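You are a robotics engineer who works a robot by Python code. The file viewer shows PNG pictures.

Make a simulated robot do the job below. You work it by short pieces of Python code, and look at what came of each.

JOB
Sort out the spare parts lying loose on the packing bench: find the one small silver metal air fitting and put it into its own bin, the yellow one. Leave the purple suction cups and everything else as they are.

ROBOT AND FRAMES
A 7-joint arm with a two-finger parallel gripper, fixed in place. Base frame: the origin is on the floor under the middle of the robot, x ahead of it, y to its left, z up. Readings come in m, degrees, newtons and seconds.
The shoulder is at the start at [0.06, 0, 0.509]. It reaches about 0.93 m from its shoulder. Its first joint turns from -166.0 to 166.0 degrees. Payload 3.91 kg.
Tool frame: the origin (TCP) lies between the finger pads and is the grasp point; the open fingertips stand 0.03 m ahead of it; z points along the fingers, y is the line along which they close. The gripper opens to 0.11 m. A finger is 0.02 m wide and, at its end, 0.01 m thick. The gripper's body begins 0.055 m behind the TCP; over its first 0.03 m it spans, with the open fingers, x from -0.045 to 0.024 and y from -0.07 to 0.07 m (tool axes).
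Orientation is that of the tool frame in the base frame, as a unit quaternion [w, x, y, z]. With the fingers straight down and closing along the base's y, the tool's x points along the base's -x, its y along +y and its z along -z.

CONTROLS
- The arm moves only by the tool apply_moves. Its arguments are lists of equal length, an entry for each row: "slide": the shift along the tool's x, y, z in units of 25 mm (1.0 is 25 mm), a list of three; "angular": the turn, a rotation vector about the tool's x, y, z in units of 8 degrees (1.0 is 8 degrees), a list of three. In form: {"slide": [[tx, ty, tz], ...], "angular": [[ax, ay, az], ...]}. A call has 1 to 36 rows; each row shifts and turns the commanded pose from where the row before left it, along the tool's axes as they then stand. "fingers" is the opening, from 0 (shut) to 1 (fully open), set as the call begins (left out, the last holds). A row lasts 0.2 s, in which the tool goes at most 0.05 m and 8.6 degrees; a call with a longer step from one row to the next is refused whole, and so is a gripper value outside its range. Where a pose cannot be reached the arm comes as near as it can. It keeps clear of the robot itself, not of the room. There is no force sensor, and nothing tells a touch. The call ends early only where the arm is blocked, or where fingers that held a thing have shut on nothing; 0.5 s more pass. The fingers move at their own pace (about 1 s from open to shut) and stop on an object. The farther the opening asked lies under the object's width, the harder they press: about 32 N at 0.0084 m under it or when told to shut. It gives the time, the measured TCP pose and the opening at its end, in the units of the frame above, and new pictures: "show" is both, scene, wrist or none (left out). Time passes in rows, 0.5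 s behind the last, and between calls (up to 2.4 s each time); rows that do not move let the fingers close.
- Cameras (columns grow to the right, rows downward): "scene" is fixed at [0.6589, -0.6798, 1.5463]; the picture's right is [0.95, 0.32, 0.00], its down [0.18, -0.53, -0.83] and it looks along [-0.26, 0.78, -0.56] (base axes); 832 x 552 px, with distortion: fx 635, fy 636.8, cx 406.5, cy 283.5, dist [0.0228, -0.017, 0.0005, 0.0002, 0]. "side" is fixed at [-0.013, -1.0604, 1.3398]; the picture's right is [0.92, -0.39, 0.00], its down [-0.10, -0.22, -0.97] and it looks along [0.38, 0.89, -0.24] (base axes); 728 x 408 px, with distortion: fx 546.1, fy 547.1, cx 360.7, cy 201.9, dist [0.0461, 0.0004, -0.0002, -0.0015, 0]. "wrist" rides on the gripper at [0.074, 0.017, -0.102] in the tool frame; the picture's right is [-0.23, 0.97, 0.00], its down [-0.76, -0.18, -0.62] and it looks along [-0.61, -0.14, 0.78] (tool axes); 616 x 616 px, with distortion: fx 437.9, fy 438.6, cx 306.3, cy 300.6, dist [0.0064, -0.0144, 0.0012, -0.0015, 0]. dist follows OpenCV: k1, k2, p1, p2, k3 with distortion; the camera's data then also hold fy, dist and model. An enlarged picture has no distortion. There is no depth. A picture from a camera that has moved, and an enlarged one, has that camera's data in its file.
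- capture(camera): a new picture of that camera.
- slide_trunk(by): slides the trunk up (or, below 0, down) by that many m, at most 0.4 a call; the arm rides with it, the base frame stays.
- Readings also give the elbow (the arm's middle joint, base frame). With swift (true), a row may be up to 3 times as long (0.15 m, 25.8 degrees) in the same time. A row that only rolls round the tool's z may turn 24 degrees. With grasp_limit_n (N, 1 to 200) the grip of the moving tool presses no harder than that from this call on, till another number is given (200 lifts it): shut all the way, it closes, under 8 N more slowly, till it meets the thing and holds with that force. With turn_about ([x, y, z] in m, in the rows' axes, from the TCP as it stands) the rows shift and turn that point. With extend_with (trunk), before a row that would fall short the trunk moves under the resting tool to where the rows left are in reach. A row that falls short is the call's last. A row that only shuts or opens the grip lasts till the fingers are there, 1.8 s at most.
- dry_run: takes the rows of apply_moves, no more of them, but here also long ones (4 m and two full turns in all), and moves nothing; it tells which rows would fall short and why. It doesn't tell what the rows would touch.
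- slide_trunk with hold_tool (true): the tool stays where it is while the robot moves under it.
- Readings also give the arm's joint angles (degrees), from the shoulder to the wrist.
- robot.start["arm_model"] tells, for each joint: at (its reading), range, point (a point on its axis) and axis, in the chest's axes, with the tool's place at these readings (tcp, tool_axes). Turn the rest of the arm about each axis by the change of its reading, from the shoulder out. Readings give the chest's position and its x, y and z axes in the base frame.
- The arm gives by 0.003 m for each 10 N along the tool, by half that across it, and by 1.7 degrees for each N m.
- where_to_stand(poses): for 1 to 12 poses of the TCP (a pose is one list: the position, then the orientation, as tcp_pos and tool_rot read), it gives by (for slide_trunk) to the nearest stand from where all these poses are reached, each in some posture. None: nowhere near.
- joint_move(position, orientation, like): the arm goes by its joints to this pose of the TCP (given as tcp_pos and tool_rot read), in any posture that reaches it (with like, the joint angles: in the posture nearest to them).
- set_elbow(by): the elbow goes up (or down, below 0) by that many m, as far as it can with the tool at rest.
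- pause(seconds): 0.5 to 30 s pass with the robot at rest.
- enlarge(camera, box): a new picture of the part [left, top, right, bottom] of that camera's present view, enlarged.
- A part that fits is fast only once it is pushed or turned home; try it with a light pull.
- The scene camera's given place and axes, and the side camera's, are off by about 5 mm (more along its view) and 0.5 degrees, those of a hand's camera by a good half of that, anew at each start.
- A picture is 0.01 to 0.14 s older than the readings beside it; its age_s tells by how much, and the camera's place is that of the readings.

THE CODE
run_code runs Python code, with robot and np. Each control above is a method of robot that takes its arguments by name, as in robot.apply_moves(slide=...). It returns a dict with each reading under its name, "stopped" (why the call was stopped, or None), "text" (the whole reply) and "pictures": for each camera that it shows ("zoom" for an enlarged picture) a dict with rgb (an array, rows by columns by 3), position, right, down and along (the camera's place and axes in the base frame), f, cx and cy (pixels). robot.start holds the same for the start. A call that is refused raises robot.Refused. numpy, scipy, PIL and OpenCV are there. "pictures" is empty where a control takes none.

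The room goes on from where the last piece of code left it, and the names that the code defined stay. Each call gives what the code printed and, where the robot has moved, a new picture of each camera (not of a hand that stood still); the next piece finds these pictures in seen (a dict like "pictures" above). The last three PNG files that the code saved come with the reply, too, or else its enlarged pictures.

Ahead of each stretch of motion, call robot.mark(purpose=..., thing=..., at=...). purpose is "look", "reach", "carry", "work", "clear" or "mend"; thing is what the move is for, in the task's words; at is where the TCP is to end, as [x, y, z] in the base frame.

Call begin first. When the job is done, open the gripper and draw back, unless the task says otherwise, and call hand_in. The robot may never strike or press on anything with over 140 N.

Request:
begin()

```text
The code runs in /workdir/runs/start0.
time_s: 0.0
tcp_pos: [0.2738, -0.1763, 0.8316]
tool_rot: [-0.001, 0.0, 1.0, 0.0]
width: 0.1099
joint angles: [33.2, -11.1, -4.8, 81.4, -1.0, 109.7, -38.2]
elbow: [0.029, 0.0143, 0.8839]
trunk travel left (down, up): [-0.064, 0.126]
chest position: [-0.0002, -0.0003, 0.5088]
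chest axes: [[1.0, 0.0, -0.0002], [0.0, 1.0, -0.0005], [0.0002, 0.0005, 1.0]]
at 0 s; pictures: scene, wrist, side
```

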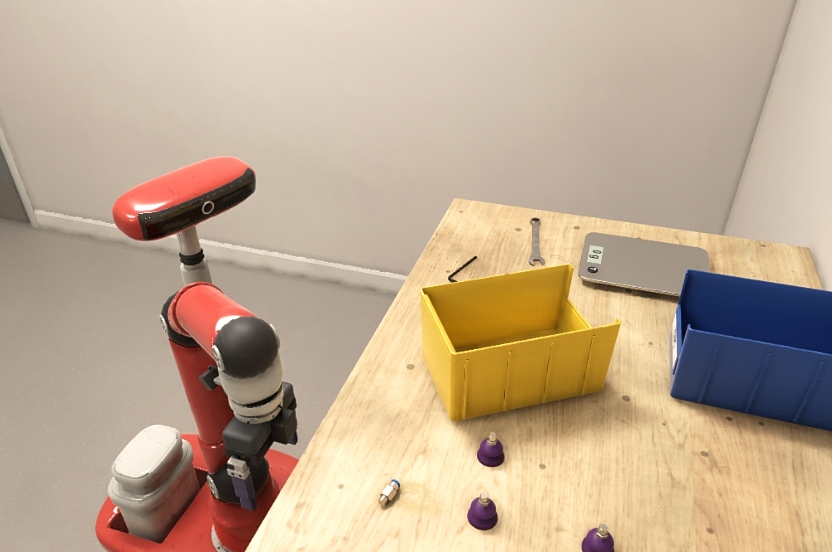

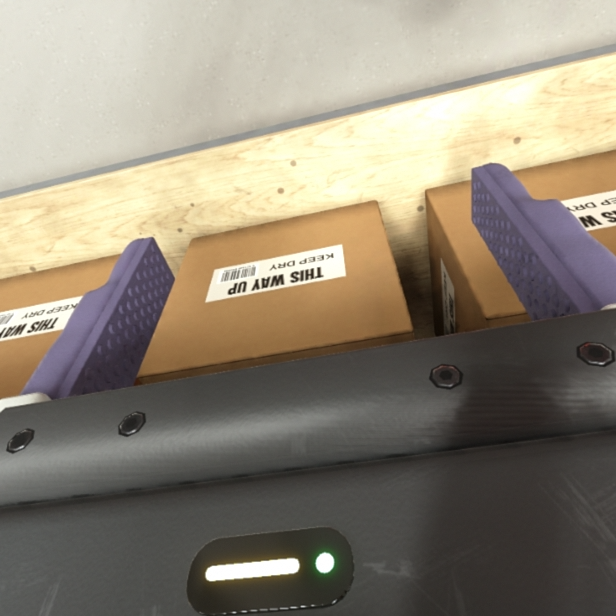

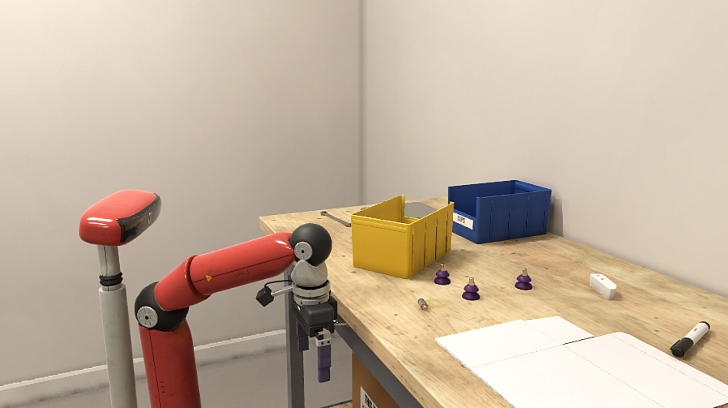

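```python
from PIL import Image
print(robot.start.keys())
print(robot.start['arm_model'])
for k,v in robot.start['pictures'].items():
    print(k,{a:b for a,b in v.items() if a!='rgb'})
z1=robot.enlarge(camera='scene',box=[350,460,430,525])
z2=robot.enlarge(camera='side',box=[390,280,460,325])
z3=robot.enlarge(camera='scene',box=[400,240,640,430])
for z in (z1,z2,z3):
    print({a:b for a,b in z['pictures']['zoom'].items() if a!='rgb'}, z['pictures']['zoom']['rgb'].shape)
```

```text
dict_keys(['stopped', 'text', 'time_s', 'tcp_pos', 'tool_rot', 'width', 'joint angles', 'elbow', 'trunk travel left (down, up)', 'chest position', 'chest axes', 'pictures', 'arm_model'])
{'at': [33.19, -11.14, -4.78, 81.36, -0.98, 109.74, -38.22], 'range': [[-164.0, 164.0], [-84.0, 118.0], [-147.0, 147.0], [2.0, 147.0], [-164.0, 164.0], [-115.0, 115.0], [-172.0, 172.0]], 'point': [[0.0599, -0.0002, -0.1673], [0.0599, -0.0003, 0.0002], [0.0417, 0.0116, 0.1104], [0.0286, 0.0162, 0.3749], [0.0999, -0.0409, 0.448], [0.2737, -0.1777, 0.5274], [0.2737, -0.1777, 0.4574]], 'axis': [[0.0002, 0.0005, -1.0], [0.5475, 0.8368, 0.0005], [-0.1619, 0.1053, 0.9812], [0.614, 0.7891, 0.0167], [0.7394, -0.5825, 0.3376], [0.6187, 0.7856, 0.0006], [0.0003, 0.0005, -1.0]], 'slides': [False, False, False, False, False, False, False], 'tcp': [0.2737, -0.1776, 0.3224], 'tool_axes': [[-1.0, -0.0001, -0.0003], [-0.0001, 1.0, 0.0005], [0.0003, 0.0005, -1.0]]}
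scene {'position': array([ 0.6589, -0.6798,  1.5463]), 'right': array([0.9472, 0.3205, 0.    ]), 'down': array([ 0.1808, -0.5344, -0.8257]), 'along': array([-0.2646,  0.7821, -0.5642]), 'f': 635.0, 'cx': 406.5, 'cy': 283.5, 'fy': 636.8, 'dist': array([ 0.0228, -0.017 ,  0.0005,  0.0002,  0.    ]), 'model': 'radial', 'age_s': 0.026}
wrist {'position': array([ 0.2004, -0.1592,  0.9331]), 'right': array([2.259e-01, 9.742e-01, 3.000e-04]), 'down': array([ 0.7616, -0.1768,  0.6235]), 'along': array([ 0.6074, -0.1408, -0.7819]), 'f': 437.9, 'cx': 306.3, 'cy': 300.6, 'fy': 438.6, 'dist': array([ 0.0064, -0.0144,  0.0012, -0.0015,  0.    ]), 'model': 'radial', 'age_s': 0.017}
side {'position': array([-0.013 , -1.0604,  1.3398]), 'right': array([ 0.9191, -0.394 ,  0.    ]), 'down': array([-0.0954, -0.2226, -0.9702]), 'along': array([ 0.3822,  0.8918, -0.2422]), 'f': 546.1, 'cx': 360.7, 'cy': 201.9, 'fy': 547.1, 'dist': array([ 0.0461,  0.0004, -0.0002, -0.0015,  0.    ]), 'model': 'radial', 'age_s': 0.032}
{'position': array([ 0.6589, -0.6798,  1.5463]), 'right': array([0.9472, 0.3205, 0.    ]), 'down': array([ 0.1808, -0.5344, -0.8257]), 'along': array([-0.2646,  0.7821, -0.5642]), 'f': 5427.6, 'cx': 556.7, 'cy': -1501.0, 'age_s': 0.026} (550, 832, 3)
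{'position': array([-0.013 , -1.0604,  1.3398]), 'right': array([ 0.9191, -0.394 ,  0.    ]), 'down': array([-0.0954, -0.2226, -0.9702]), 'along': array([ 0.3822,  0.8918, -0.2422]), 'f': 4989.3, 'cx': -223.0, 'cy': -711.3, 'age_s': 0.032} (409, 728, 3)
{'position': array([ 0.6589, -0.6798,  1.5463]), 'right': array([0.9472, 0.3205, 0.    ]), 'down': array([ 0.1808, -0.5344, -0.8257]), 'along': array([-0.2646,  0.7821, -0.5642]), 'f': 1847.1, 'cx': 86.8, 'cy': 126.0, 'age_s': 0.026} (550, 832, 3)
at 0 s; pictures: 002_zoom.png, 003_zoom.png, 004_zoom.png
```

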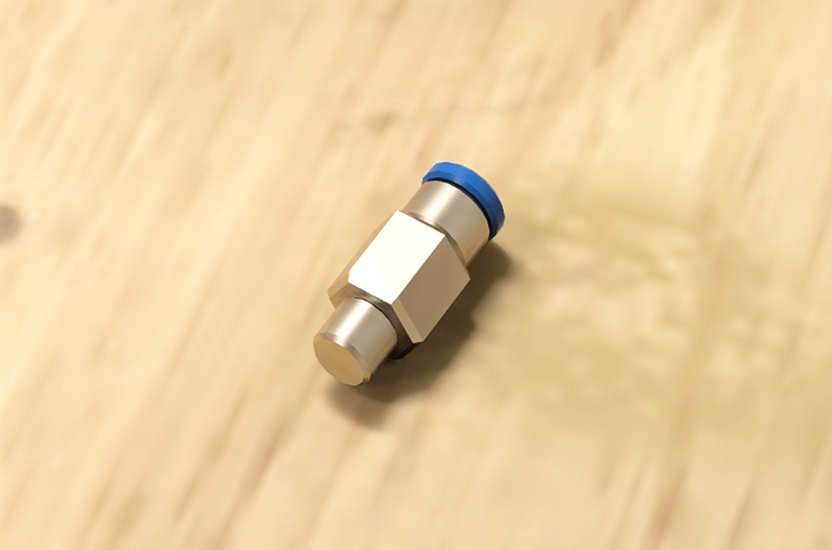

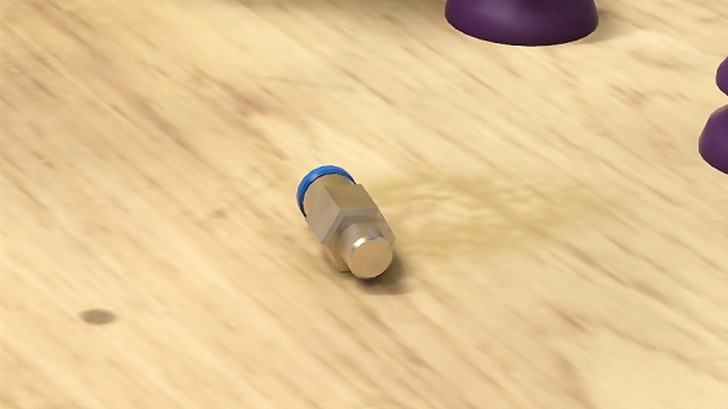

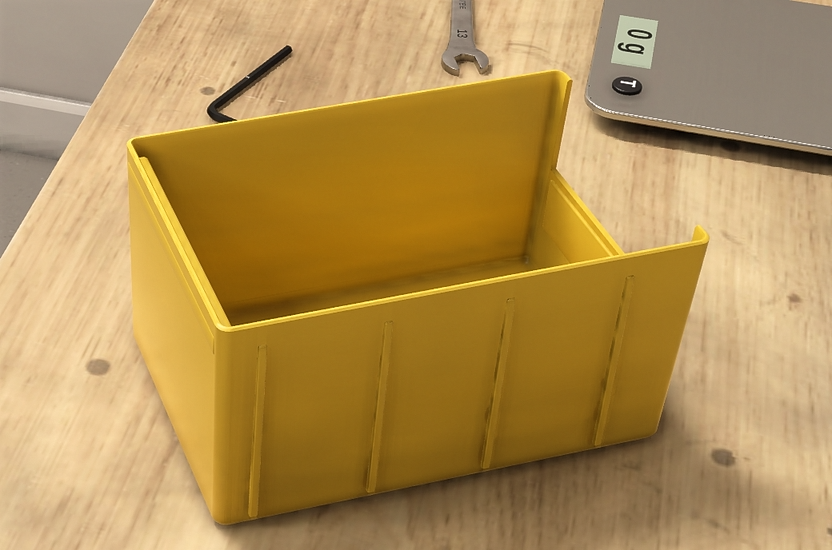

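```python
z4=robot.enlarge(camera='side',box=[335,180,475,290])
z5=robot.enlarge(camera='side',box=[420,230,728,408])
z6=robot.enlarge(camera='side',box=[240,190,440,408])
for z in (z4,z5,z6):
    print({a:b for a,b in z['pictures']['zoom'].items() if a!='rgb'}, z['pictures']['zoom']['rgb'].shape)
```

```text
{'position': array([-0.013 , -1.0604,  1.3398]), 'right': array([ 0.9191, -0.394 ,  0.    ]), 'down': array([-0.0954, -0.2226, -0.9702]), 'along': array([ 0.3822,  0.8918, -0.2422]), 'f': 2033.9, 'cx': 199.1, 'cy': 81.4, 'age_s': 0.032} (409, 728, 3)
{'position': array([-0.013 , -1.0604,  1.3398]), 'right': array([ 0.9191, -0.394 ,  0.    ]), 'down': array([-0.0954, -0.2226, -0.9702]), 'along': array([ 0.3822,  0.8918, -0.2422]), 'f': 1262.7, 'cx': -121.8, 'cy': -64.0, 'age_s': 0.032} (409, 728, 3)
{'position': array([-0.013 , -1.0604,  1.3398]), 'right': array([ 0.9191, -0.394 ,  0.    ]), 'down': array([-0.0954, -0.2226, -0.9702]), 'along': array([ 0.3822,  0.8918, -0.2422]), 'f': 1032.1, 'cx': 402.7, 'cy': 22.3, 'age_s': 0.032} (409, 728, 3)
at 0 s; pictures: 005_zoom.png, 006_zoom.png, 007_zoom.png
```

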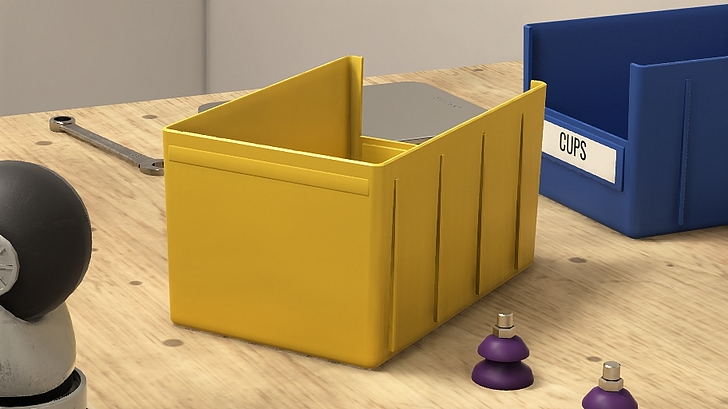

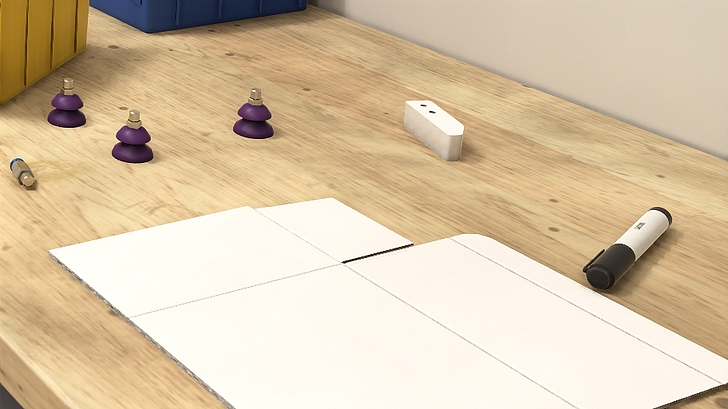

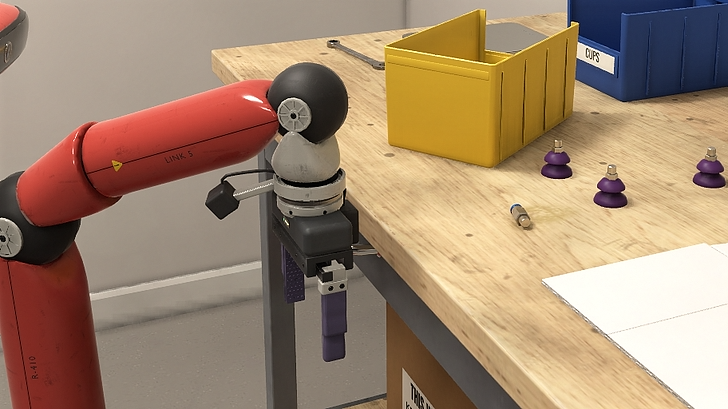

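```python
import cv2
from scipy.spatial.transform import Rotation as Rot
def ray(c,uv):
    if 'pictures' in c: c=c['pictures']['zoom']
    fy=c.get('fy',c['f'])
    if 'dist' in c:
        K=np.array([[c['f'],0,c['cx']],[0,fy,c['cy']],[0,0,1.]])
        x,y=cv2.undistortPoints(np.array([[uv]],float),K,np.array(c['dist'],float))[0,0]
    else: x,y=(uv[0]-c['cx'])/c['f'],(uv[1]-c['cy'])/fy
    d=x*np.array(c['right'])+y*np.array(c['down'])+np.array(c['along'])
    return np.array(c['position']),d/np.linalg.norm(d)
def tri(*rs):
    A=np.zeros((3,3));b=np.zeros(3)
    for o,d in rs:
        M=np.eye(3)-np.outer(d,d);A+=M;b+=M@o
    p=np.linalg.solve(A,b)
    return p.round(4),[round(float(np.linalg.norm(np.cross(p-o,d))),4) for o,d in rs]
def onz(r,z):
    o,d=r;return o+d*(z-o[2])/d[2]
def proj(c,p):
    if 'pictures' in c: c=c['pictures']['zoom']
    q=np.array(p)-c['position'];x=q@c['right'];y=q@c['down'];z=q@c['along']
    return np.array([c['cx']+c['f']*x/z,c['cy']+c.get('fy',c['f'])*y/z])
S=robot.start['pictures']
print('fit nose',tri(ray(z1,(338,359)),ray(z2,(371,258))))
print('blue top',tri(ray(z1,(464,168)),ray(z2,(326,166))))
print('bin near top',tri(ray(z3,(224,328)),ray(z4,(382,165))))
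print('bin left top',tri(ray(z3,(130,142)),ray(z4,(165,128))))
print('bin far top',tri(ray(z3,(565,72)),ray(z4,(358,56))))
print('bin right top',tri(ray(z3,(707,235)),ray(z4,(544,83))))
print('bin near bot',tri(ray(z3,(223,524)),ray(z4,(376,368))))
print('bin right bot',tri(ray(z3,(657,433)),ray(z4,(532,263))))
print('bin left bot',tri(ray(z3,(133,338)),ray(z4,(172,321))))
print('knot',tri(ray(z3,(98,367)),ray(z4,(173,342))))
print('knot',tri(ray(z3,(723,457)),ray(z4,(577,260))))
print('knot',tri(ray(z1,(0,222)),ray(z2,(98,316))))
print('cup',tri(ray(S['scene'],(492,435)),ray(z5,(68,80))),tri(ray(S['scene'],(484,496)),ray(z5,(134,112))),tri(ray(S['scene'],(603,527)),ray(z5,(255,90))))
print('corner',tri(ray(S['scene'],(455,199)),ray(z6,(212,51))))
```

```text
fit nose (array([ 0.475 , -0.2312,  0.8957]), [0.0015, 0.0015])
blue top (array([ 0.4824, -0.1988,  0.9016]), [0.0014, 0.0014])
bin near top (array([ 0.5194, -0.0773,  1.0152]), [0.0031, 0.0031])
bin left top (array([0.437 , 0.0465, 1.0147]), [0.0028, 0.0028])
bin far top (array([0.6371, 0.1801, 1.0138]), [0.005, 0.005])
bin right top (array([0.7164, 0.0626, 1.0121]), [0.0037, 0.0037])
bin near bot (array([ 0.5225, -0.0705,  0.8882]), [0.0027, 0.0027])
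bin right bot (array([0.7148, 0.0647, 0.884 ]), [0.0028, 0.0028])
bin left bot (array([0.4408, 0.0444, 0.8893]), [0.0019, 0.0019])
knot (array([0.43  , 0.0178, 0.887 ]), [0.0026, 0.0026])
knot (array([0.7475, 0.0588, 0.8833]), [0.0024, 0.0024])
knot (array([ 0.4177, -0.2199,  0.8885]), [0.0015, 0.0015])
cup (array([ 0.5831, -0.1134,  0.9274]), [0.0018, 0.0018]) (array([ 0.5935, -0.2061,  0.9275]), [0.0007, 0.0007]) (array([ 0.7269, -0.2023,  0.9263]), [0.0007, 0.0007])
corner (array([0.3465, 0.5953, 0.88  ]), [0.0055, 0.0055])
at 0 s; pictures: none, as the robot has not moved
```

```python
g1=robot.enlarge(camera='side',box=[245,265,365,390])
g2=robot.enlarge(camera='scene',box=[190,355,320,520])
tcp=np.array(robot.start['tcp_pos'])
def Rq(q): return Rot.from_quat([q[1],q[2],q[3],q[0]])
R0=Rq(robot.start['tool_rot'])
pts={'tcp':(0,0,0),'cam':(0.074,0.017,-0.102)}
for sx in(-.01,.01):
    for sy in (-.065,-.055,.055,.065): pts[f'f{sx}{sy}']=(sx,sy,0.03)
for sx in(-.045,.024):
    for sy in (-.07,.07):
        for sz in(-.055,-.085): pts[f'b{sx}{sy}{sz}']=(sx,sy,sz)
for n,g in (('g1',g1),('g2',g2)):
    im=g['pictures']['zoom']['rgb'].copy()
    im=cv2.resize(im,None,fx=2,fy=2,interpolation=cv2.INTER_CUBIC)
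    for k,p in pts.items():
        u=proj(g,tcp+R0.apply(p))*2+.5
        cv2.circle(im,(int(round(u[0])),int(round(u[1]))),3,(0,255,0) if k[0]!='b' else (0,255,255),-1)
    Image.fromarray(im).save(n+'.png')
```

```text
at 0 s; pictures: g1.png, g2.png
```

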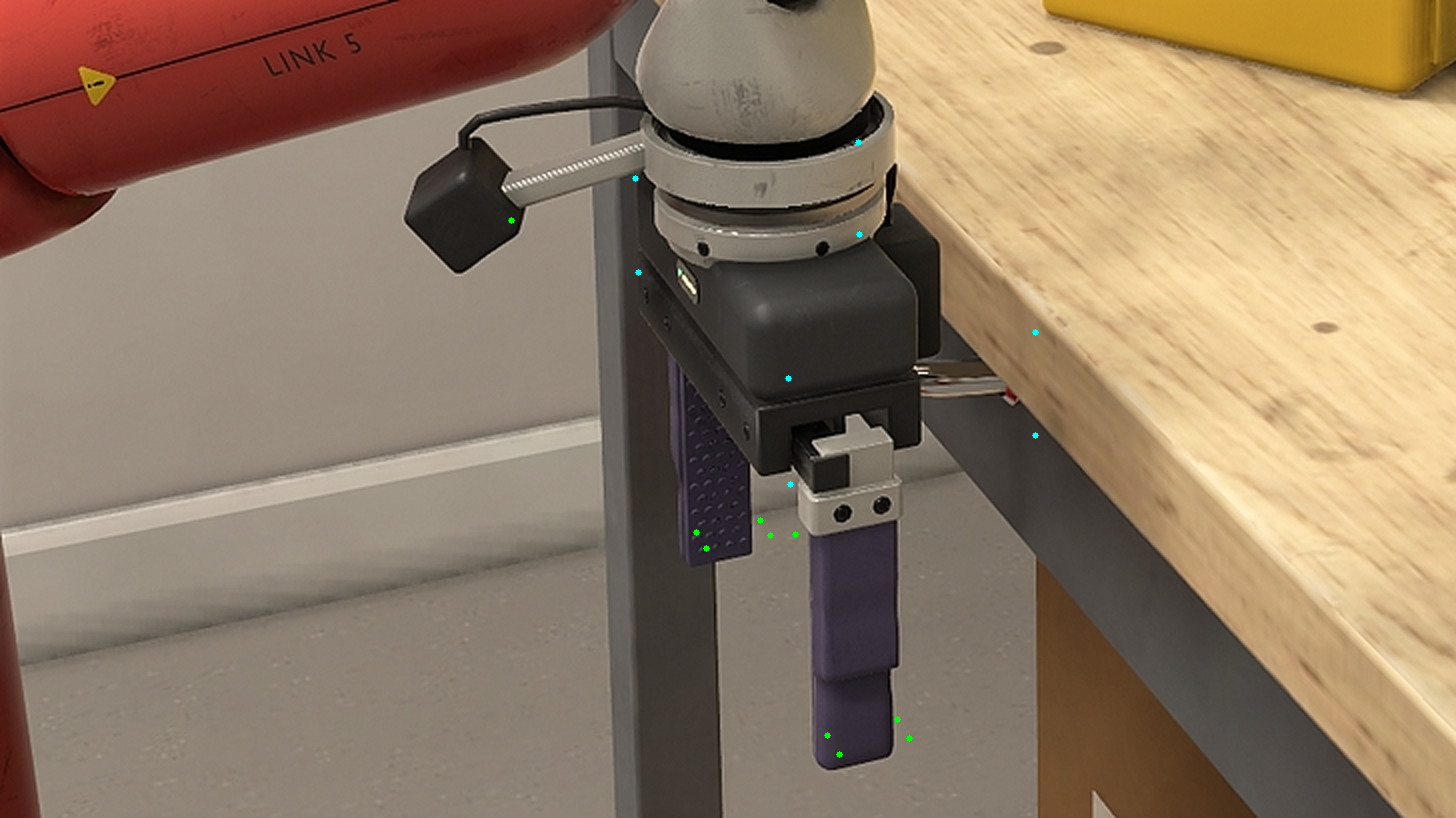

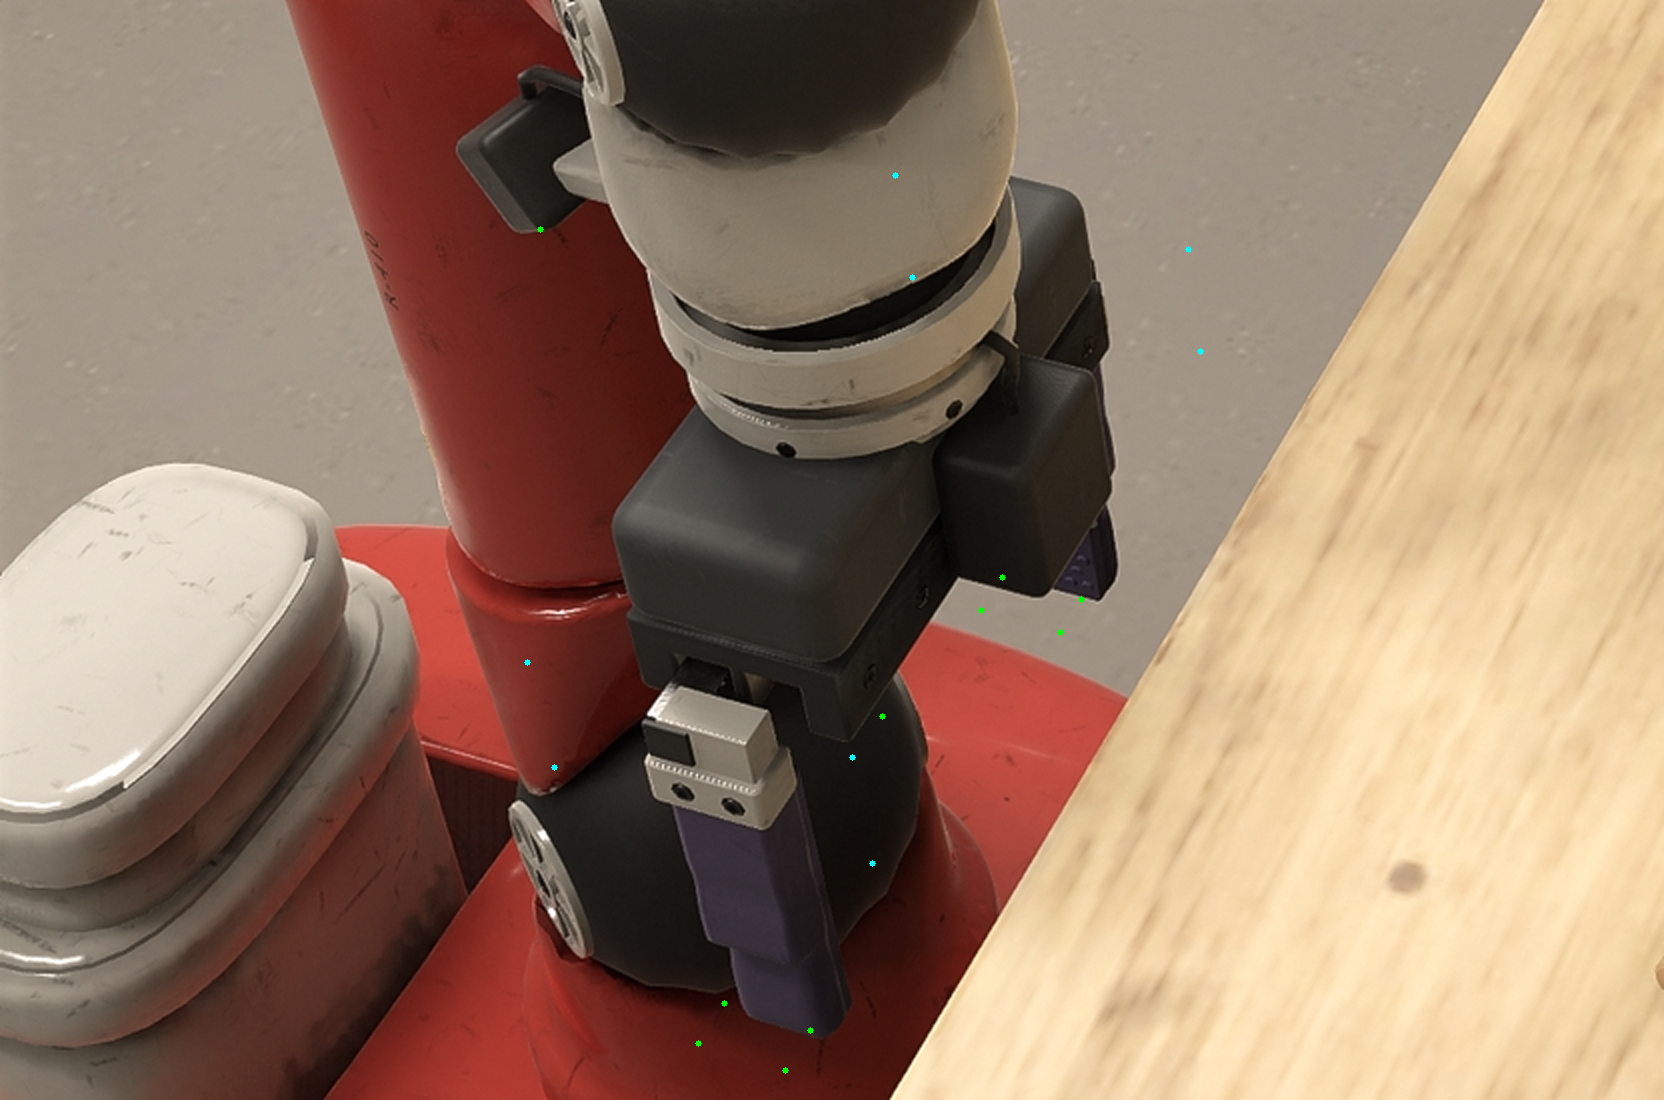

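```python
from scipy.optimize import least_squares
def loc(c,uv):
    o,d=ray(c,uv); return d
h=lambda u,v:((u-.5)/2,(v-.5)/2)
T=lambda p:tcp+R0.apply(p)
known=[('side',loc(g1,h(822,771)),T((.01,-.065,.03))),('side',loc(g1,h(893,757)),T((-.01,-.065,.03))),
       ('side',loc(g1,h(690,566)),T((.01,.055,.03))),('side',loc(g1,h(752,553)),T((-.01,.055,.03))),
       ('scene',loc(g2,h(742,1014)),T((.01,-.065,.03))),('scene',loc(g2,h(828,1041)),T((-.01,-.065,.03))),
       ('scene',loc(g2,h(851,1001)),T((-.01,-.055,.03))),('scene',loc(g2,h(1100,601)),T((-.01,.055,.03)))]
pairs={'nose':(loc(z1,(338,359)),loc(z2,(371,258))),
'near_t':(loc(z3,(224,328)),loc(z4,(382,165))),'left_t':(loc(z3,(130,142)),loc(z4,(165,128))),
'far_t':(loc(z3,(565,72)),loc(z4,(356,56))),'right_t':(loc(z3,(707,235)),loc(z4,(544,83))),
'near_b':(loc(z3,(223,524)),loc(z4,(376,368))),'right_b':(loc(z3,(657,433)),loc(z4,(532,263))),'left_b':(loc(z3,(133,338)),loc(z4,(172,321))),
'k1':(loc(z3,(98,367)),loc(z4,(173,342))),'k2':(loc(z3,(723,457)),loc(z4,(577,260))),'k3':(loc(z1,(0,222)),loc(z2,(98,316))),
'c1':(loc(S['scene'],(492,435)),loc(z5,(68,80))),'c2':(loc(S['scene'],(484,496)),loc(z5,(134,112))),'c3':(loc(S['scene'],(603,527)),loc(z5,(255,90))),
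'corner':(loc(S['scene'],(455,199)),loc(z6,(212,51)))}
def cr(x,cam,d):
    i=0 if cam=='scene' else 6
    return S[cam]['position']+x[i:i+3],Rot.from_rotvec(x[i+3:i+6]).apply(d)
def tri2(*rs):
    A=np.zeros((3,3));b=np.zeros(3)
    for o,d in rs:
        M=np.eye(3)-np.outer(d,d);A+=M;b+=M@o
    return np.linalg.solve(A,b)
def res(x):
    r=list(x[0:3]/.005)+list(x[3:6]/.007)+list(x[6:9]/.005)+list(x[9:12]/.007)
    for cam,d,p in known:
        o,dd=cr(x,cam,d); r+=list(np.cross(p-o,dd)/.0015)
    for k,(a,b) in pairs.items():
        ra,rb=cr(x,'scene',a),cr(x,'side',b);p=tri2(ra,rb)
        n=np.cross(ra[1],rb[1]);n/=np.linalg.norm(n)
        r.append((ra[0]-rb[0])@n/(.0007 if k in('nose','k1','k2') else .002))
        if k in('k1','k2','k3'): r.append((p[2]-x[12])/.0007)
        if k=='corner': r.append((p[2]-x[12])/.002)
    return np.array(r)
x0=np.zeros(13);x0[12]=.887
sol=least_squares(res,x0);X=sol.x;print(X.round(4),sol.cost)
P={k:tri2(cr(X,'scene',a),cr(X,'side',b)) for k,(a,b) in pairs.items()}
for k in P: print(k,P[k].round(4))
zb=X[12]
for uv in (h(1545,0),h(890,1098)): print('edge',onz(cr(X,'scene',loc(g2,uv)),zb))
e=robot.enlarge(camera='side',box=[320,305,370,340])
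d=robot.dry_run(slide=[[0,0,-4]],angular=[[0,0,0]]);print(d)
```

```text
[-2.000e-04 -1.200e-03 -3.200e-03 -6.500e-03  7.000e-03  2.300e-03
  4.000e-04 -2.200e-03 -1.600e-03  6.200e-03 -2.700e-03 -3.800e-03
  8.996e-01] 4.9407846435623775
nose [ 0.4728 -0.2464  0.9066]
near_t [ 0.5168 -0.0969  1.0247]
left_t [0.4359 0.0238 1.0244]
far_t [0.6302 0.1503 1.0251]
right_t [0.7075 0.0339 1.0244]
near_b [ 0.519  -0.0913  0.901 ]
right_b [0.7052 0.0353 0.9   ]
left_b [0.439  0.0205 0.9025]
k1 [ 0.4284 -0.005   0.9   ]
k2 [0.7368 0.029  0.8997]
k3 [ 0.4164 -0.2351  0.8994]
c1 [ 0.5785 -0.1332  0.9393]
c2 [ 0.589  -0.2229  0.9388]
c3 [ 0.7188 -0.221   0.9388]
corner [0.347  0.549  0.8971]
edge [ 0.34842433 -0.00263114  0.89958603]
edge [ 0.3496104  -0.30637549  0.89958603]
{'stopped': None, 'text': 'would fall short: row 1 (row 1: joint 6 at its end (1 is at the shoulder); short by 0.069 m and 0.0 degrees; the last pose is in reach with the trunk moved by 0.1 m; with extend_with the robot looks for a place from which the rows are in reach)', 'would fall short': 'row 1 (row 1: joint 6 at its end (1 is at the shoulder); short by 0.069 m and 0.0 degrees; the last pose is in reach with the trunk moved by 0.1 m; with extend_with the robot looks for a place from which the rows are in reach)', 'pictures': {}}
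at 0 s; pictures: scene, wrist, side, 010_zoom.png
```

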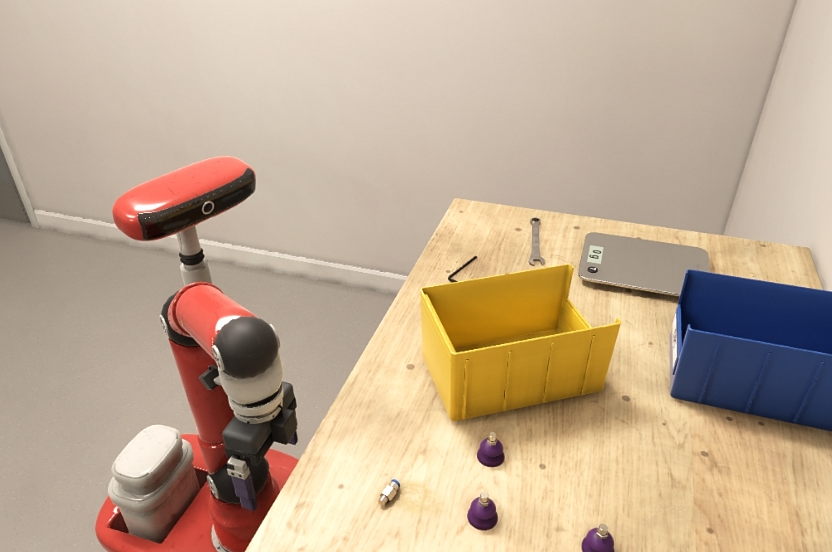

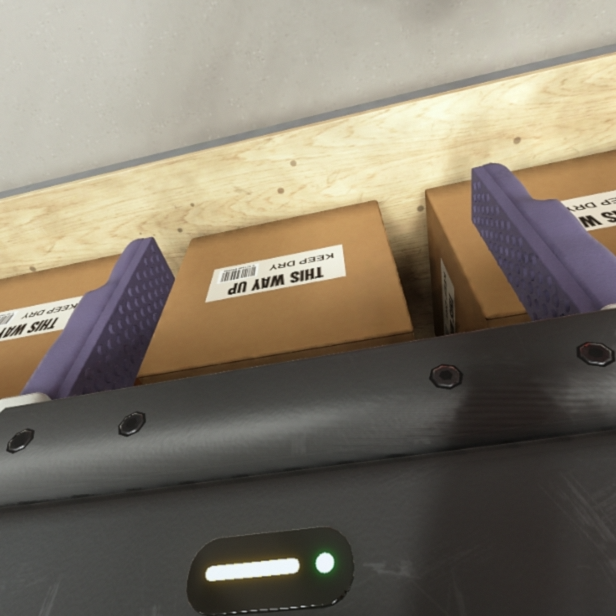

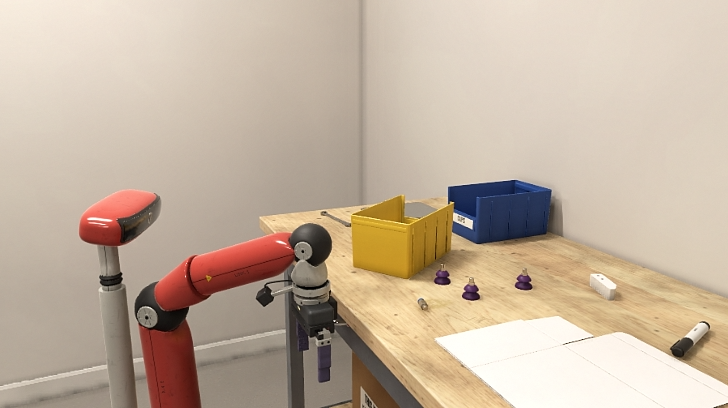

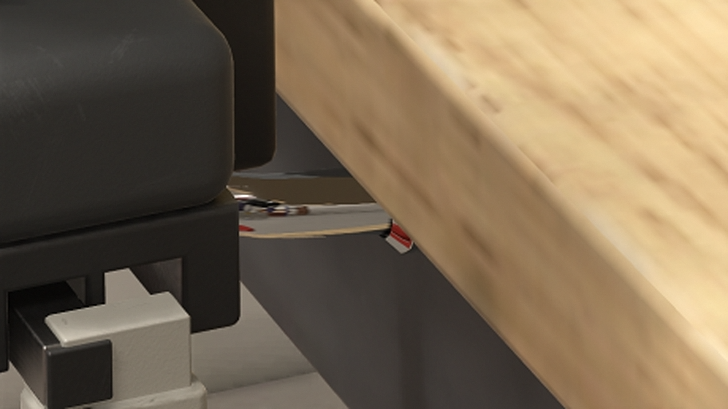

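```python
AM=robot.start['arm_model']
at=np.array(AM['at']);JP=np.array(AM['point']);JA=np.array(AM['axis']);JA/=np.linalg.norm(JA,axis=1)[:,None];RG=np.array(AM['range'])
def fk(q,chest):
    Rm=np.eye(3);t=np.zeros(3);pts=[];axs=[]
    for i in range(7):
        pts.append(Rm@JP[i]+t);axs.append(Rm@JA[i])
        Ri=Rot.from_rotvec(JA[i]*np.radians(q[i]-at[i])).as_matrix()
        t=t+Rm@(JP[i]-Ri@JP[i]);Rm=Rm@Ri
    return Rm@np.array(AM['tcp'])+t+chest,Rot.from_matrix(Rm@np.array(AM['tool_axes']).T),np.array(pts)+chest,np.array(axs)
def ik(q,p,R,chest):
    q=np.array(q,float)
    for it in range(200):
        pp,RR,pts,axs=fk(q,chest)
        e=np.r_[p-pp,(R*RR.inv()).as_rotvec()*.3]
        if np.linalg.norm(e)<1e-4:break
        J=np.array([np.r_[np.cross(a,pp-o),a*.3] for o,a in zip(pts,axs)]).T
        dq=J.T@np.linalg.solve(J@J.T+1e-4*np.eye(6),e)
        dq*=min(1,.05/np.abs(dq).max())
        q=np.clip(q+np.degrees(dq),RG[:,0],RG[:,1])
    return q,np.linalg.norm(e)
# fitting from the corrected scene camera
sc=lambda z,uv:cr(X,'scene',loc(z,uv))
top=[onz(sc(z1,uv),zb+.0150) for uv in((398,211),(444,235),(391,303),(348,280))]
print(np.round(top,4),np.mean(top,0))
ax=(top[0]+top[1]-top[2]-top[3])/2;print('axis',np.degrees(np.arctan2(ax[1],ax[0])),np.linalg.norm(ax),'flat',np.linalg.norm(top[0]-top[1]),np.linalg.norm(top[2]-top[3]))
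print('nose',onz(sc(z1,(338,359)),zb+.0075),'blue',onz(sc(z1,(466,167)),zb+.0145))
Bc=np.mean([P[k] for k in('near_t','left_t','far_t','right_t')],0)
u=(P['far_t']+P['right_t']-P['near_t']-P['left_t'])/2;u[2]=0;BL=np.linalg.norm(u);u/=BL;v=np.array([-u[1],u[0],0]);BW=(P['far_t']+P['left_t']-P['near_t']-P['right_t'])@v/2
print(Bc,BL,BW,np.degrees(np.arctan2(u[1],u[0])))
wall=[]
for z in np.arange(.9,1.0251,.005):
    for s in np.linspace(-.5,.5,48):
        for sg in(-1,1):
            wall.append([*(Bc+u*s*BL+v*sg*BW/2)[:2],z])
            if sg<0 or z<.97 or abs(s)>.42: wall.append([*(Bc+u*sg*BL/2+v*s*BW)[:2],z])
wall=np.array(wall)
edge=np.array([[x,y,z] for y in np.arange(-.5,.4,.01) for x,z in((.349,.9),(.349,.86),(.37,.9),(.4,.9))])
def dbox(pl,lo,hi): return np.linalg.norm(np.maximum(np.maximum(np.array(lo)-pl,pl-np.array(hi)),0),axis=1).min()
def dseg(ps,a,b):
    d=b-a;s=np.clip((ps-a)@d/(d@d),0,1);return np.linalg.norm(ps-a-s[:,None]*d,axis=1).min()
def clear(q,chest,w):
    p,R,pts,_=fk(q,chest);pl=R.inv().apply(wall-p)
    return dict(fing=dbox(pl,(-.012,-w/2-.016,-.06),(.012,w/2+.016,.03)),body=dbox(pl,(-.024,-.055,-.105),(.024,.055,-.055)),box=dbox(pl,(-.045,-.02,-.105),(0,.02,-.055)),
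      cam=dseg(pl,np.array([.083,.019,-.113]),np.array([.03,0,-.125]))-.022,wr=dseg(pl,np.array([0,0,-.11]),np.array([0,0,-.205]))-.042,
      fore=dseg(wall,pts[3],pts[5])-.047,edge=min(dseg(edge,pts[3],pts[5]),dseg(edge,pts[1],pts[3]))-.056)
def ori(yaw,tilt=0,tdir=0):
    # yaw: heading of the tool's x; tilt: fingers lean toward heading tdir
    t=np.radians(tdir)
    return Rot.from_rotvec(np.radians(tilt)*np.array([np.sin(t),-np.cos(t),0]))*Rot.from_euler('z',yaw-180,degrees=True)*Rot.from_quat([0,1,0,0])
ch=np.array([0,0,.6348])
def sim(q,W,w,n=4):
    for a,b in zip(W[:-1],W[1:]):
        for s in np.linspace(0,1,n+1)[1:]:
            k=np.array(a)*(1-s)+np.array(b)*s;R=ori(*k[3:]);p=k[:3]-R.apply([0,0,.03])
            q,e=ik(q,p,R,ch)
            if s in(.5,1):print(k.round(3),q.round(0),round(e,4),{a:int(b*1000) for a,b in clear(q,ch,w).items()})
    return q
np.set_printoptions(suppress=True,linewidth=200)
B=lambda s,z,t=0:[*(Bc+u*s+v*t)[:2],z]
W=[[.2738,-.1763,.9276,180,0,-20],[.36,-.2,.965,135,8,-20],[.465,-.228,.95,78,5,-20],[.476,-.231,.902,78,0,-20]]
q=sim(at,W,.05)
W2=[W[-1],[.476,-.22,.96,75,12,-20],[.50,-.15,1.045,55,36,0],B(-.02,1.05)+[34,45,20],B(0,1.0)+[34,36,25],B(0,.95)+[34,26,30],B(0,.908)+[34,15,34]]
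q=sim(q,W2,.017)
```

```text
[[ 0.4744 -0.2263  0.9146]
 [ 0.4819 -0.2281  0.9146]
 [ 0.4788 -0.241   0.9146]
 [ 0.4718 -0.2393  0.9146]] [ 0.47673919 -0.23368299  0.91458603]
axis 77.64397475014155 0.013276393214467363 flat 0.007689974034239359 0.007150927836594447
nose [ 0.47289277 -0.24668781  0.90708603] blue [ 0.48079123 -0.21585717  0.91408603]
[0.57256257 0.02779837 1.02466814] 0.23151996732318048 0.1425537037019309 33.75365820608855
[  0.317  -0.188   0.946 157.5     4.    -20.   ] [ 35.  -6.  -2.  73.   1. 109. -14.] 0.0 {'fing': 176, 'body': 161, 'box': 178, 'cam': 228, 'wr': 188, 'fore': 227, 'edge': 201}
[  0.36   -0.2     0.965 135.      8.    -20.   ] [ 35.  -0.  -0.  64.   2. 109.  11.] 0.0 {'fing': 145, 'body': 139, 'box': 171, 'cam': 187, 'wr': 172, 'fore': 218, 'edge': 190}
[  0.412  -0.214   0.958 106.5     6.5   -20.   ] [ 32.   9.   0.  54.   1. 111.  42.] 0.0 {'fing': 116, 'body': 103, 'box': 144, 'cam': 115, 'wr': 136, 'fore': 182, 'edge': 149}
[  0.465  -0.228   0.95   78.      5.    -20.   ] [ 29.  21.  -1.  37.   1. 115.  72.] 0.0103 {'fing': 128, 'body': 116, 'box': 140, 'cam': 67, 'wr': 114, 'fore': 142, 'edge': 91}
[  0.471  -0.23    0.926  78.      2.5   -20.   ] [ 29.  21.  -1.  43.   1. 114.  73.] 0.0 {'fing': 127, 'body': 115, 'box': 139, 'cam': 49, 'wr': 105, 'fore': 128, 'edge': 86}
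[  0.476  -0.231   0.902  78.      0.    -20.   ] [ 28.  21.  -1.  47.   0. 112.  73.] 0.0 {'fing': 128, 'body': 116, 'box': 140, 'cam': 39, 'wr': 100, 'fore': 113, 'edge': 77}
[  0.476  -0.226   0.931  76.5     6.    -20.   ] [ 28.  19.  -1.  45.   1. 110.  75.] 0.0 {'fing': 122, 'body': 110, 'box': 134, 'cam': 48, 'wr': 101, 'fore': 132, 'edge': 96}
[  0.476  -0.22    0.96   75.     12.    -20.   ] [ 28.  16.  -1.  43.   2. 108.  77.] 0.0 {'fing': 117, 'body': 107, 'box': 130, 'cam': 68, 'wr': 108, 'fore': 151, 'edge': 113}
[  0.488  -0.185   1.002  65.     24.    -10.   ] [ 26.  10.  -1.  46.   7. 100.  91.] 0.0001 {'fing': 80, 'body': 99, 'box': 117, 'cam': 107, 'wr': 114, 'fore': 173, 'edge': 146}
[ 0.5   -0.15   1.045 55.    36.     0.   ] [ 26.   6.  -0.  48.  15.  92. 104.] 0.0 {'fing': 42, 'body': 104, 'box': 119, 'cam': 154, 'wr': 131, 'fore': 193, 'edge': 172}
[ 0.528 -0.067  1.047 44.5   40.5   10.   ] [ 19.   4.   4.  53.  16.  86. 124.] 0.0001 {'fing': 16, 'body': 71, 'box': 80, 'cam': 139, 'wr': 99, 'fore': 166, 'edge': 174}
[ 0.556  0.017  1.05  34.    45.    20.   ] [ 13.   4.   8.  55.  18.  80. 144.] 0.0 {'fing': 49, 'body': 59, 'box': 51, 'cam': 133, 'wr': 82, 'fore': 135, 'edge': 164}
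[ 0.564  0.022  1.025 34.    40.5   22.5  ] [ 12.   7.   8.  54.  16.  82. 145.] 0.0 {'fing': 45, 'body': 42, 'box': 37, 'cam': 118, 'wr': 65, 'fore': 115, 'edge': 148}
[ 0.573  0.028  1.    34.    36.    25.   ] [ 11.   9.   9.  53.  14.  85. 146.] 0.0 {'fing': 43, 'body': 26, 'box': 33, 'cam': 106, 'wr': 52, 'fore': 93, 'edge': 131}
[ 0.573  0.028  0.975 34.    31.    27.5  ] [ 10.  11.   9.  54.  13.  88. 147.] 0.0 {'fing': 43, 'body': 14, 'box': 28, 'cam': 94, 'wr': 40, 'fore': 76, 'edge': 119}
[ 0.573  0.028  0.95  34.    26.    30.   ] [  9.  13.   9.  54.  11.  90. 147.] 0.0 {'fing': 44, 'body': 13, 'box': 26, 'cam': 80, 'wr': 32, 'fore': 57, 'edge': 106}
[ 0.573  0.028  0.929 34.    20.5   32.   ] [  8.  16.   9.  53.   8.  94. 148.] 0.0 {'fing': 45, 'body': 15, 'box': 29, 'cam': 64, 'wr': 33, 'fore': 39, 'edge': 91}
[ 0.573  0.028  0.908 34.    15.    34.   ] [  6.  18.   9.  52.   5.  98. 149.] 0.0 {'fing': 46, 'body': 16, 'box': 37, 'cam': 45, 'wr': 31, 'fore': 19, 'edge': 76}
at 0 s; pictures: none, as the robot has not moved
```

```python
from scipy.interpolate import PchipInterpolator
def pose(k):
    R=ori(*k[3:]);return np.array(k[:3])-R.apply([0,0,.03]),R
def plan(st,W,vmax=.03,amax=7.8,ramp=.25):
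    W=np.array(W,float);ps=[pose(k) for k in W]
    c=lambda a,b:max(np.linalg.norm(a[0]-b[0])/vmax,np.degrees((a[1].inv()*b[1]).magnitude())/amax)
    t=np.r_[0,np.cumsum([c(a,b) for a,b in zip(ps[:-1],ps[1:])])]
    f=PchipInterpolator(t,W);tt=np.linspace(0,t[-1],200);pp=[pose(f(x)) for x in tt]
    L=np.r_[0,np.cumsum([c(a,b) for a,b in zip(pp[:-1],pp[1:])])]
    n=max(3,int(np.ceil(L[-1]/(1-ramp))));x=(np.arange(n)+.5)/n
    vv=np.minimum(1,np.minimum(x,1-x)/ramp);s=np.cumsum(vv)/vv.sum()*L[-1]
    K=f(np.interp(s,L,tt))
    p,R=np.array(st['tcp_pos']),Rq(st['tool_rot']);sl=[];an=[]
    for k in K:
        p2,R2=pose(k);sl.append((R.inv().apply(p2-p)/.025).tolist());an.append((np.degrees((R.inv()*R2).as_rotvec())/8).tolist());p,R=p2,R2
    return dict(slide=sl,angular=an),K
F=np.array([.4765,-.2325,.9065])
robot.mark(purpose='reach',thing='small silver metal air fitting',at=[F[0],F[1],.9315])
st=robot.slide_trunk(by=0.126);print(st['text'])
tip0=np.array(st['tcp_pos'])+Rq(st['tool_rot']).apply([0,0,.03])
W=[[*tip0,180,0,-20],[.36,-.2,.952,135,6,-20],[.4725,-.231,.934,78,7,-20]]
rows,K=plan(st,W)
d=robot.dry_run(**rows);print(len(K),d['text'])
```

```text
time_s: 2.1
tcp_pos: [0.2731, -0.1756, 0.9567]
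tool_rot: [-0.001, 0.0, 1.0, -0.001]
width: 0.1099
joint angles: [33.1, -11.2, -4.8, 81.5, -1.0, 109.7, -38.1]
elbow: [0.0287, 0.0206, 1.0113]
trunk travel left (down, up): [-0.19, 0.0]
chest position: [-0.0, 0.0012, 0.6335]
chest axes: [[1.0, 0.0, -0.0002], [0.0, 1.0, -0.0005], [0.0002, 0.0005, 1.0]]
18 every row is in reach
at 2 s; pictures: scene, wrist, side
```

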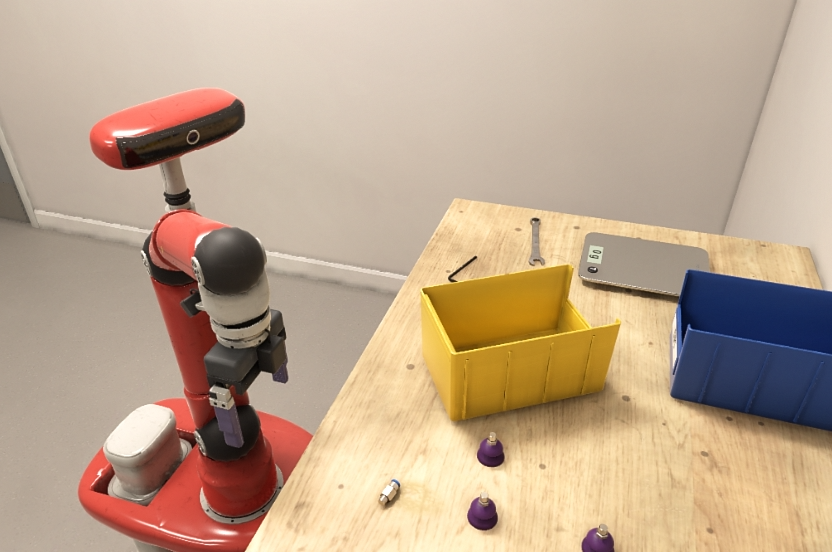

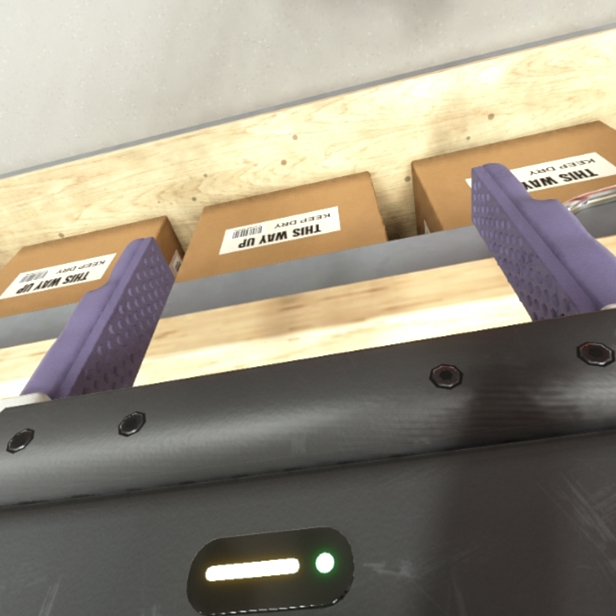

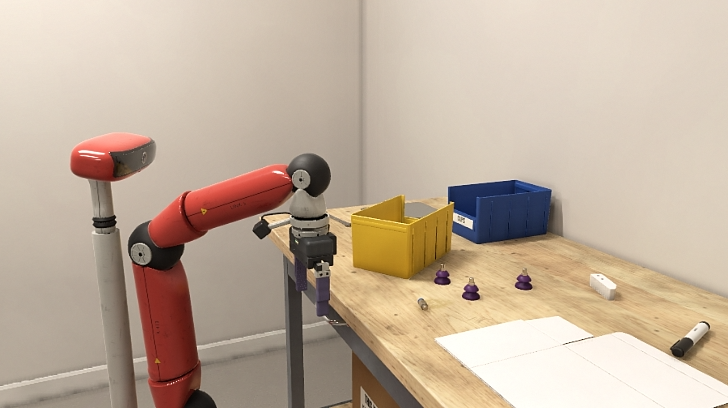

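```python
st=robot.apply_moves(**rows,fingers=0.42,show='wrist');print(st['text'])
print(pose(W[-1])[0],pose(W[-1])[1].as_quat())
a1=robot.enlarge(camera='scene',box=[335,440,445,520])
a2=robot.enlarge(camera='side',box=[380,262,465,318])
a3=robot.enlarge(camera='wrist',box=[180,60,440,320])
```

```text
time_s: 6.1
tcp_pos: [0.4711, -0.2319, 0.9646]
tool_rot: [0.051, 0.775, 0.629, 0.032]
width: 0.0457
joint angles: [27.8, 18.4, -3.9, 44.6, 3.0, 110.0, 71.4]
elbow: [0.1954, -0.074, 0.9795]
joints allow a turn about the tool's z of: [100.0, -250.0]
trunk travel left (down, up): [-0.19, 0.0]
chest position: [0.0002, 0.0001, 0.6337]
chest axes: [[1.0, 0.0, -0.0017], [0.0, 1.0, 0.0001], [0.0017, -0.0001, 1.0]]
[ 0.46906441 -0.22974955  0.96377638] [0.77569643 0.62814658 0.03144232 0.05232881]
at 6 s; pictures: scene, wrist, side, 017_zoom.png, 018_zoom.png, 019_zoom.png
```

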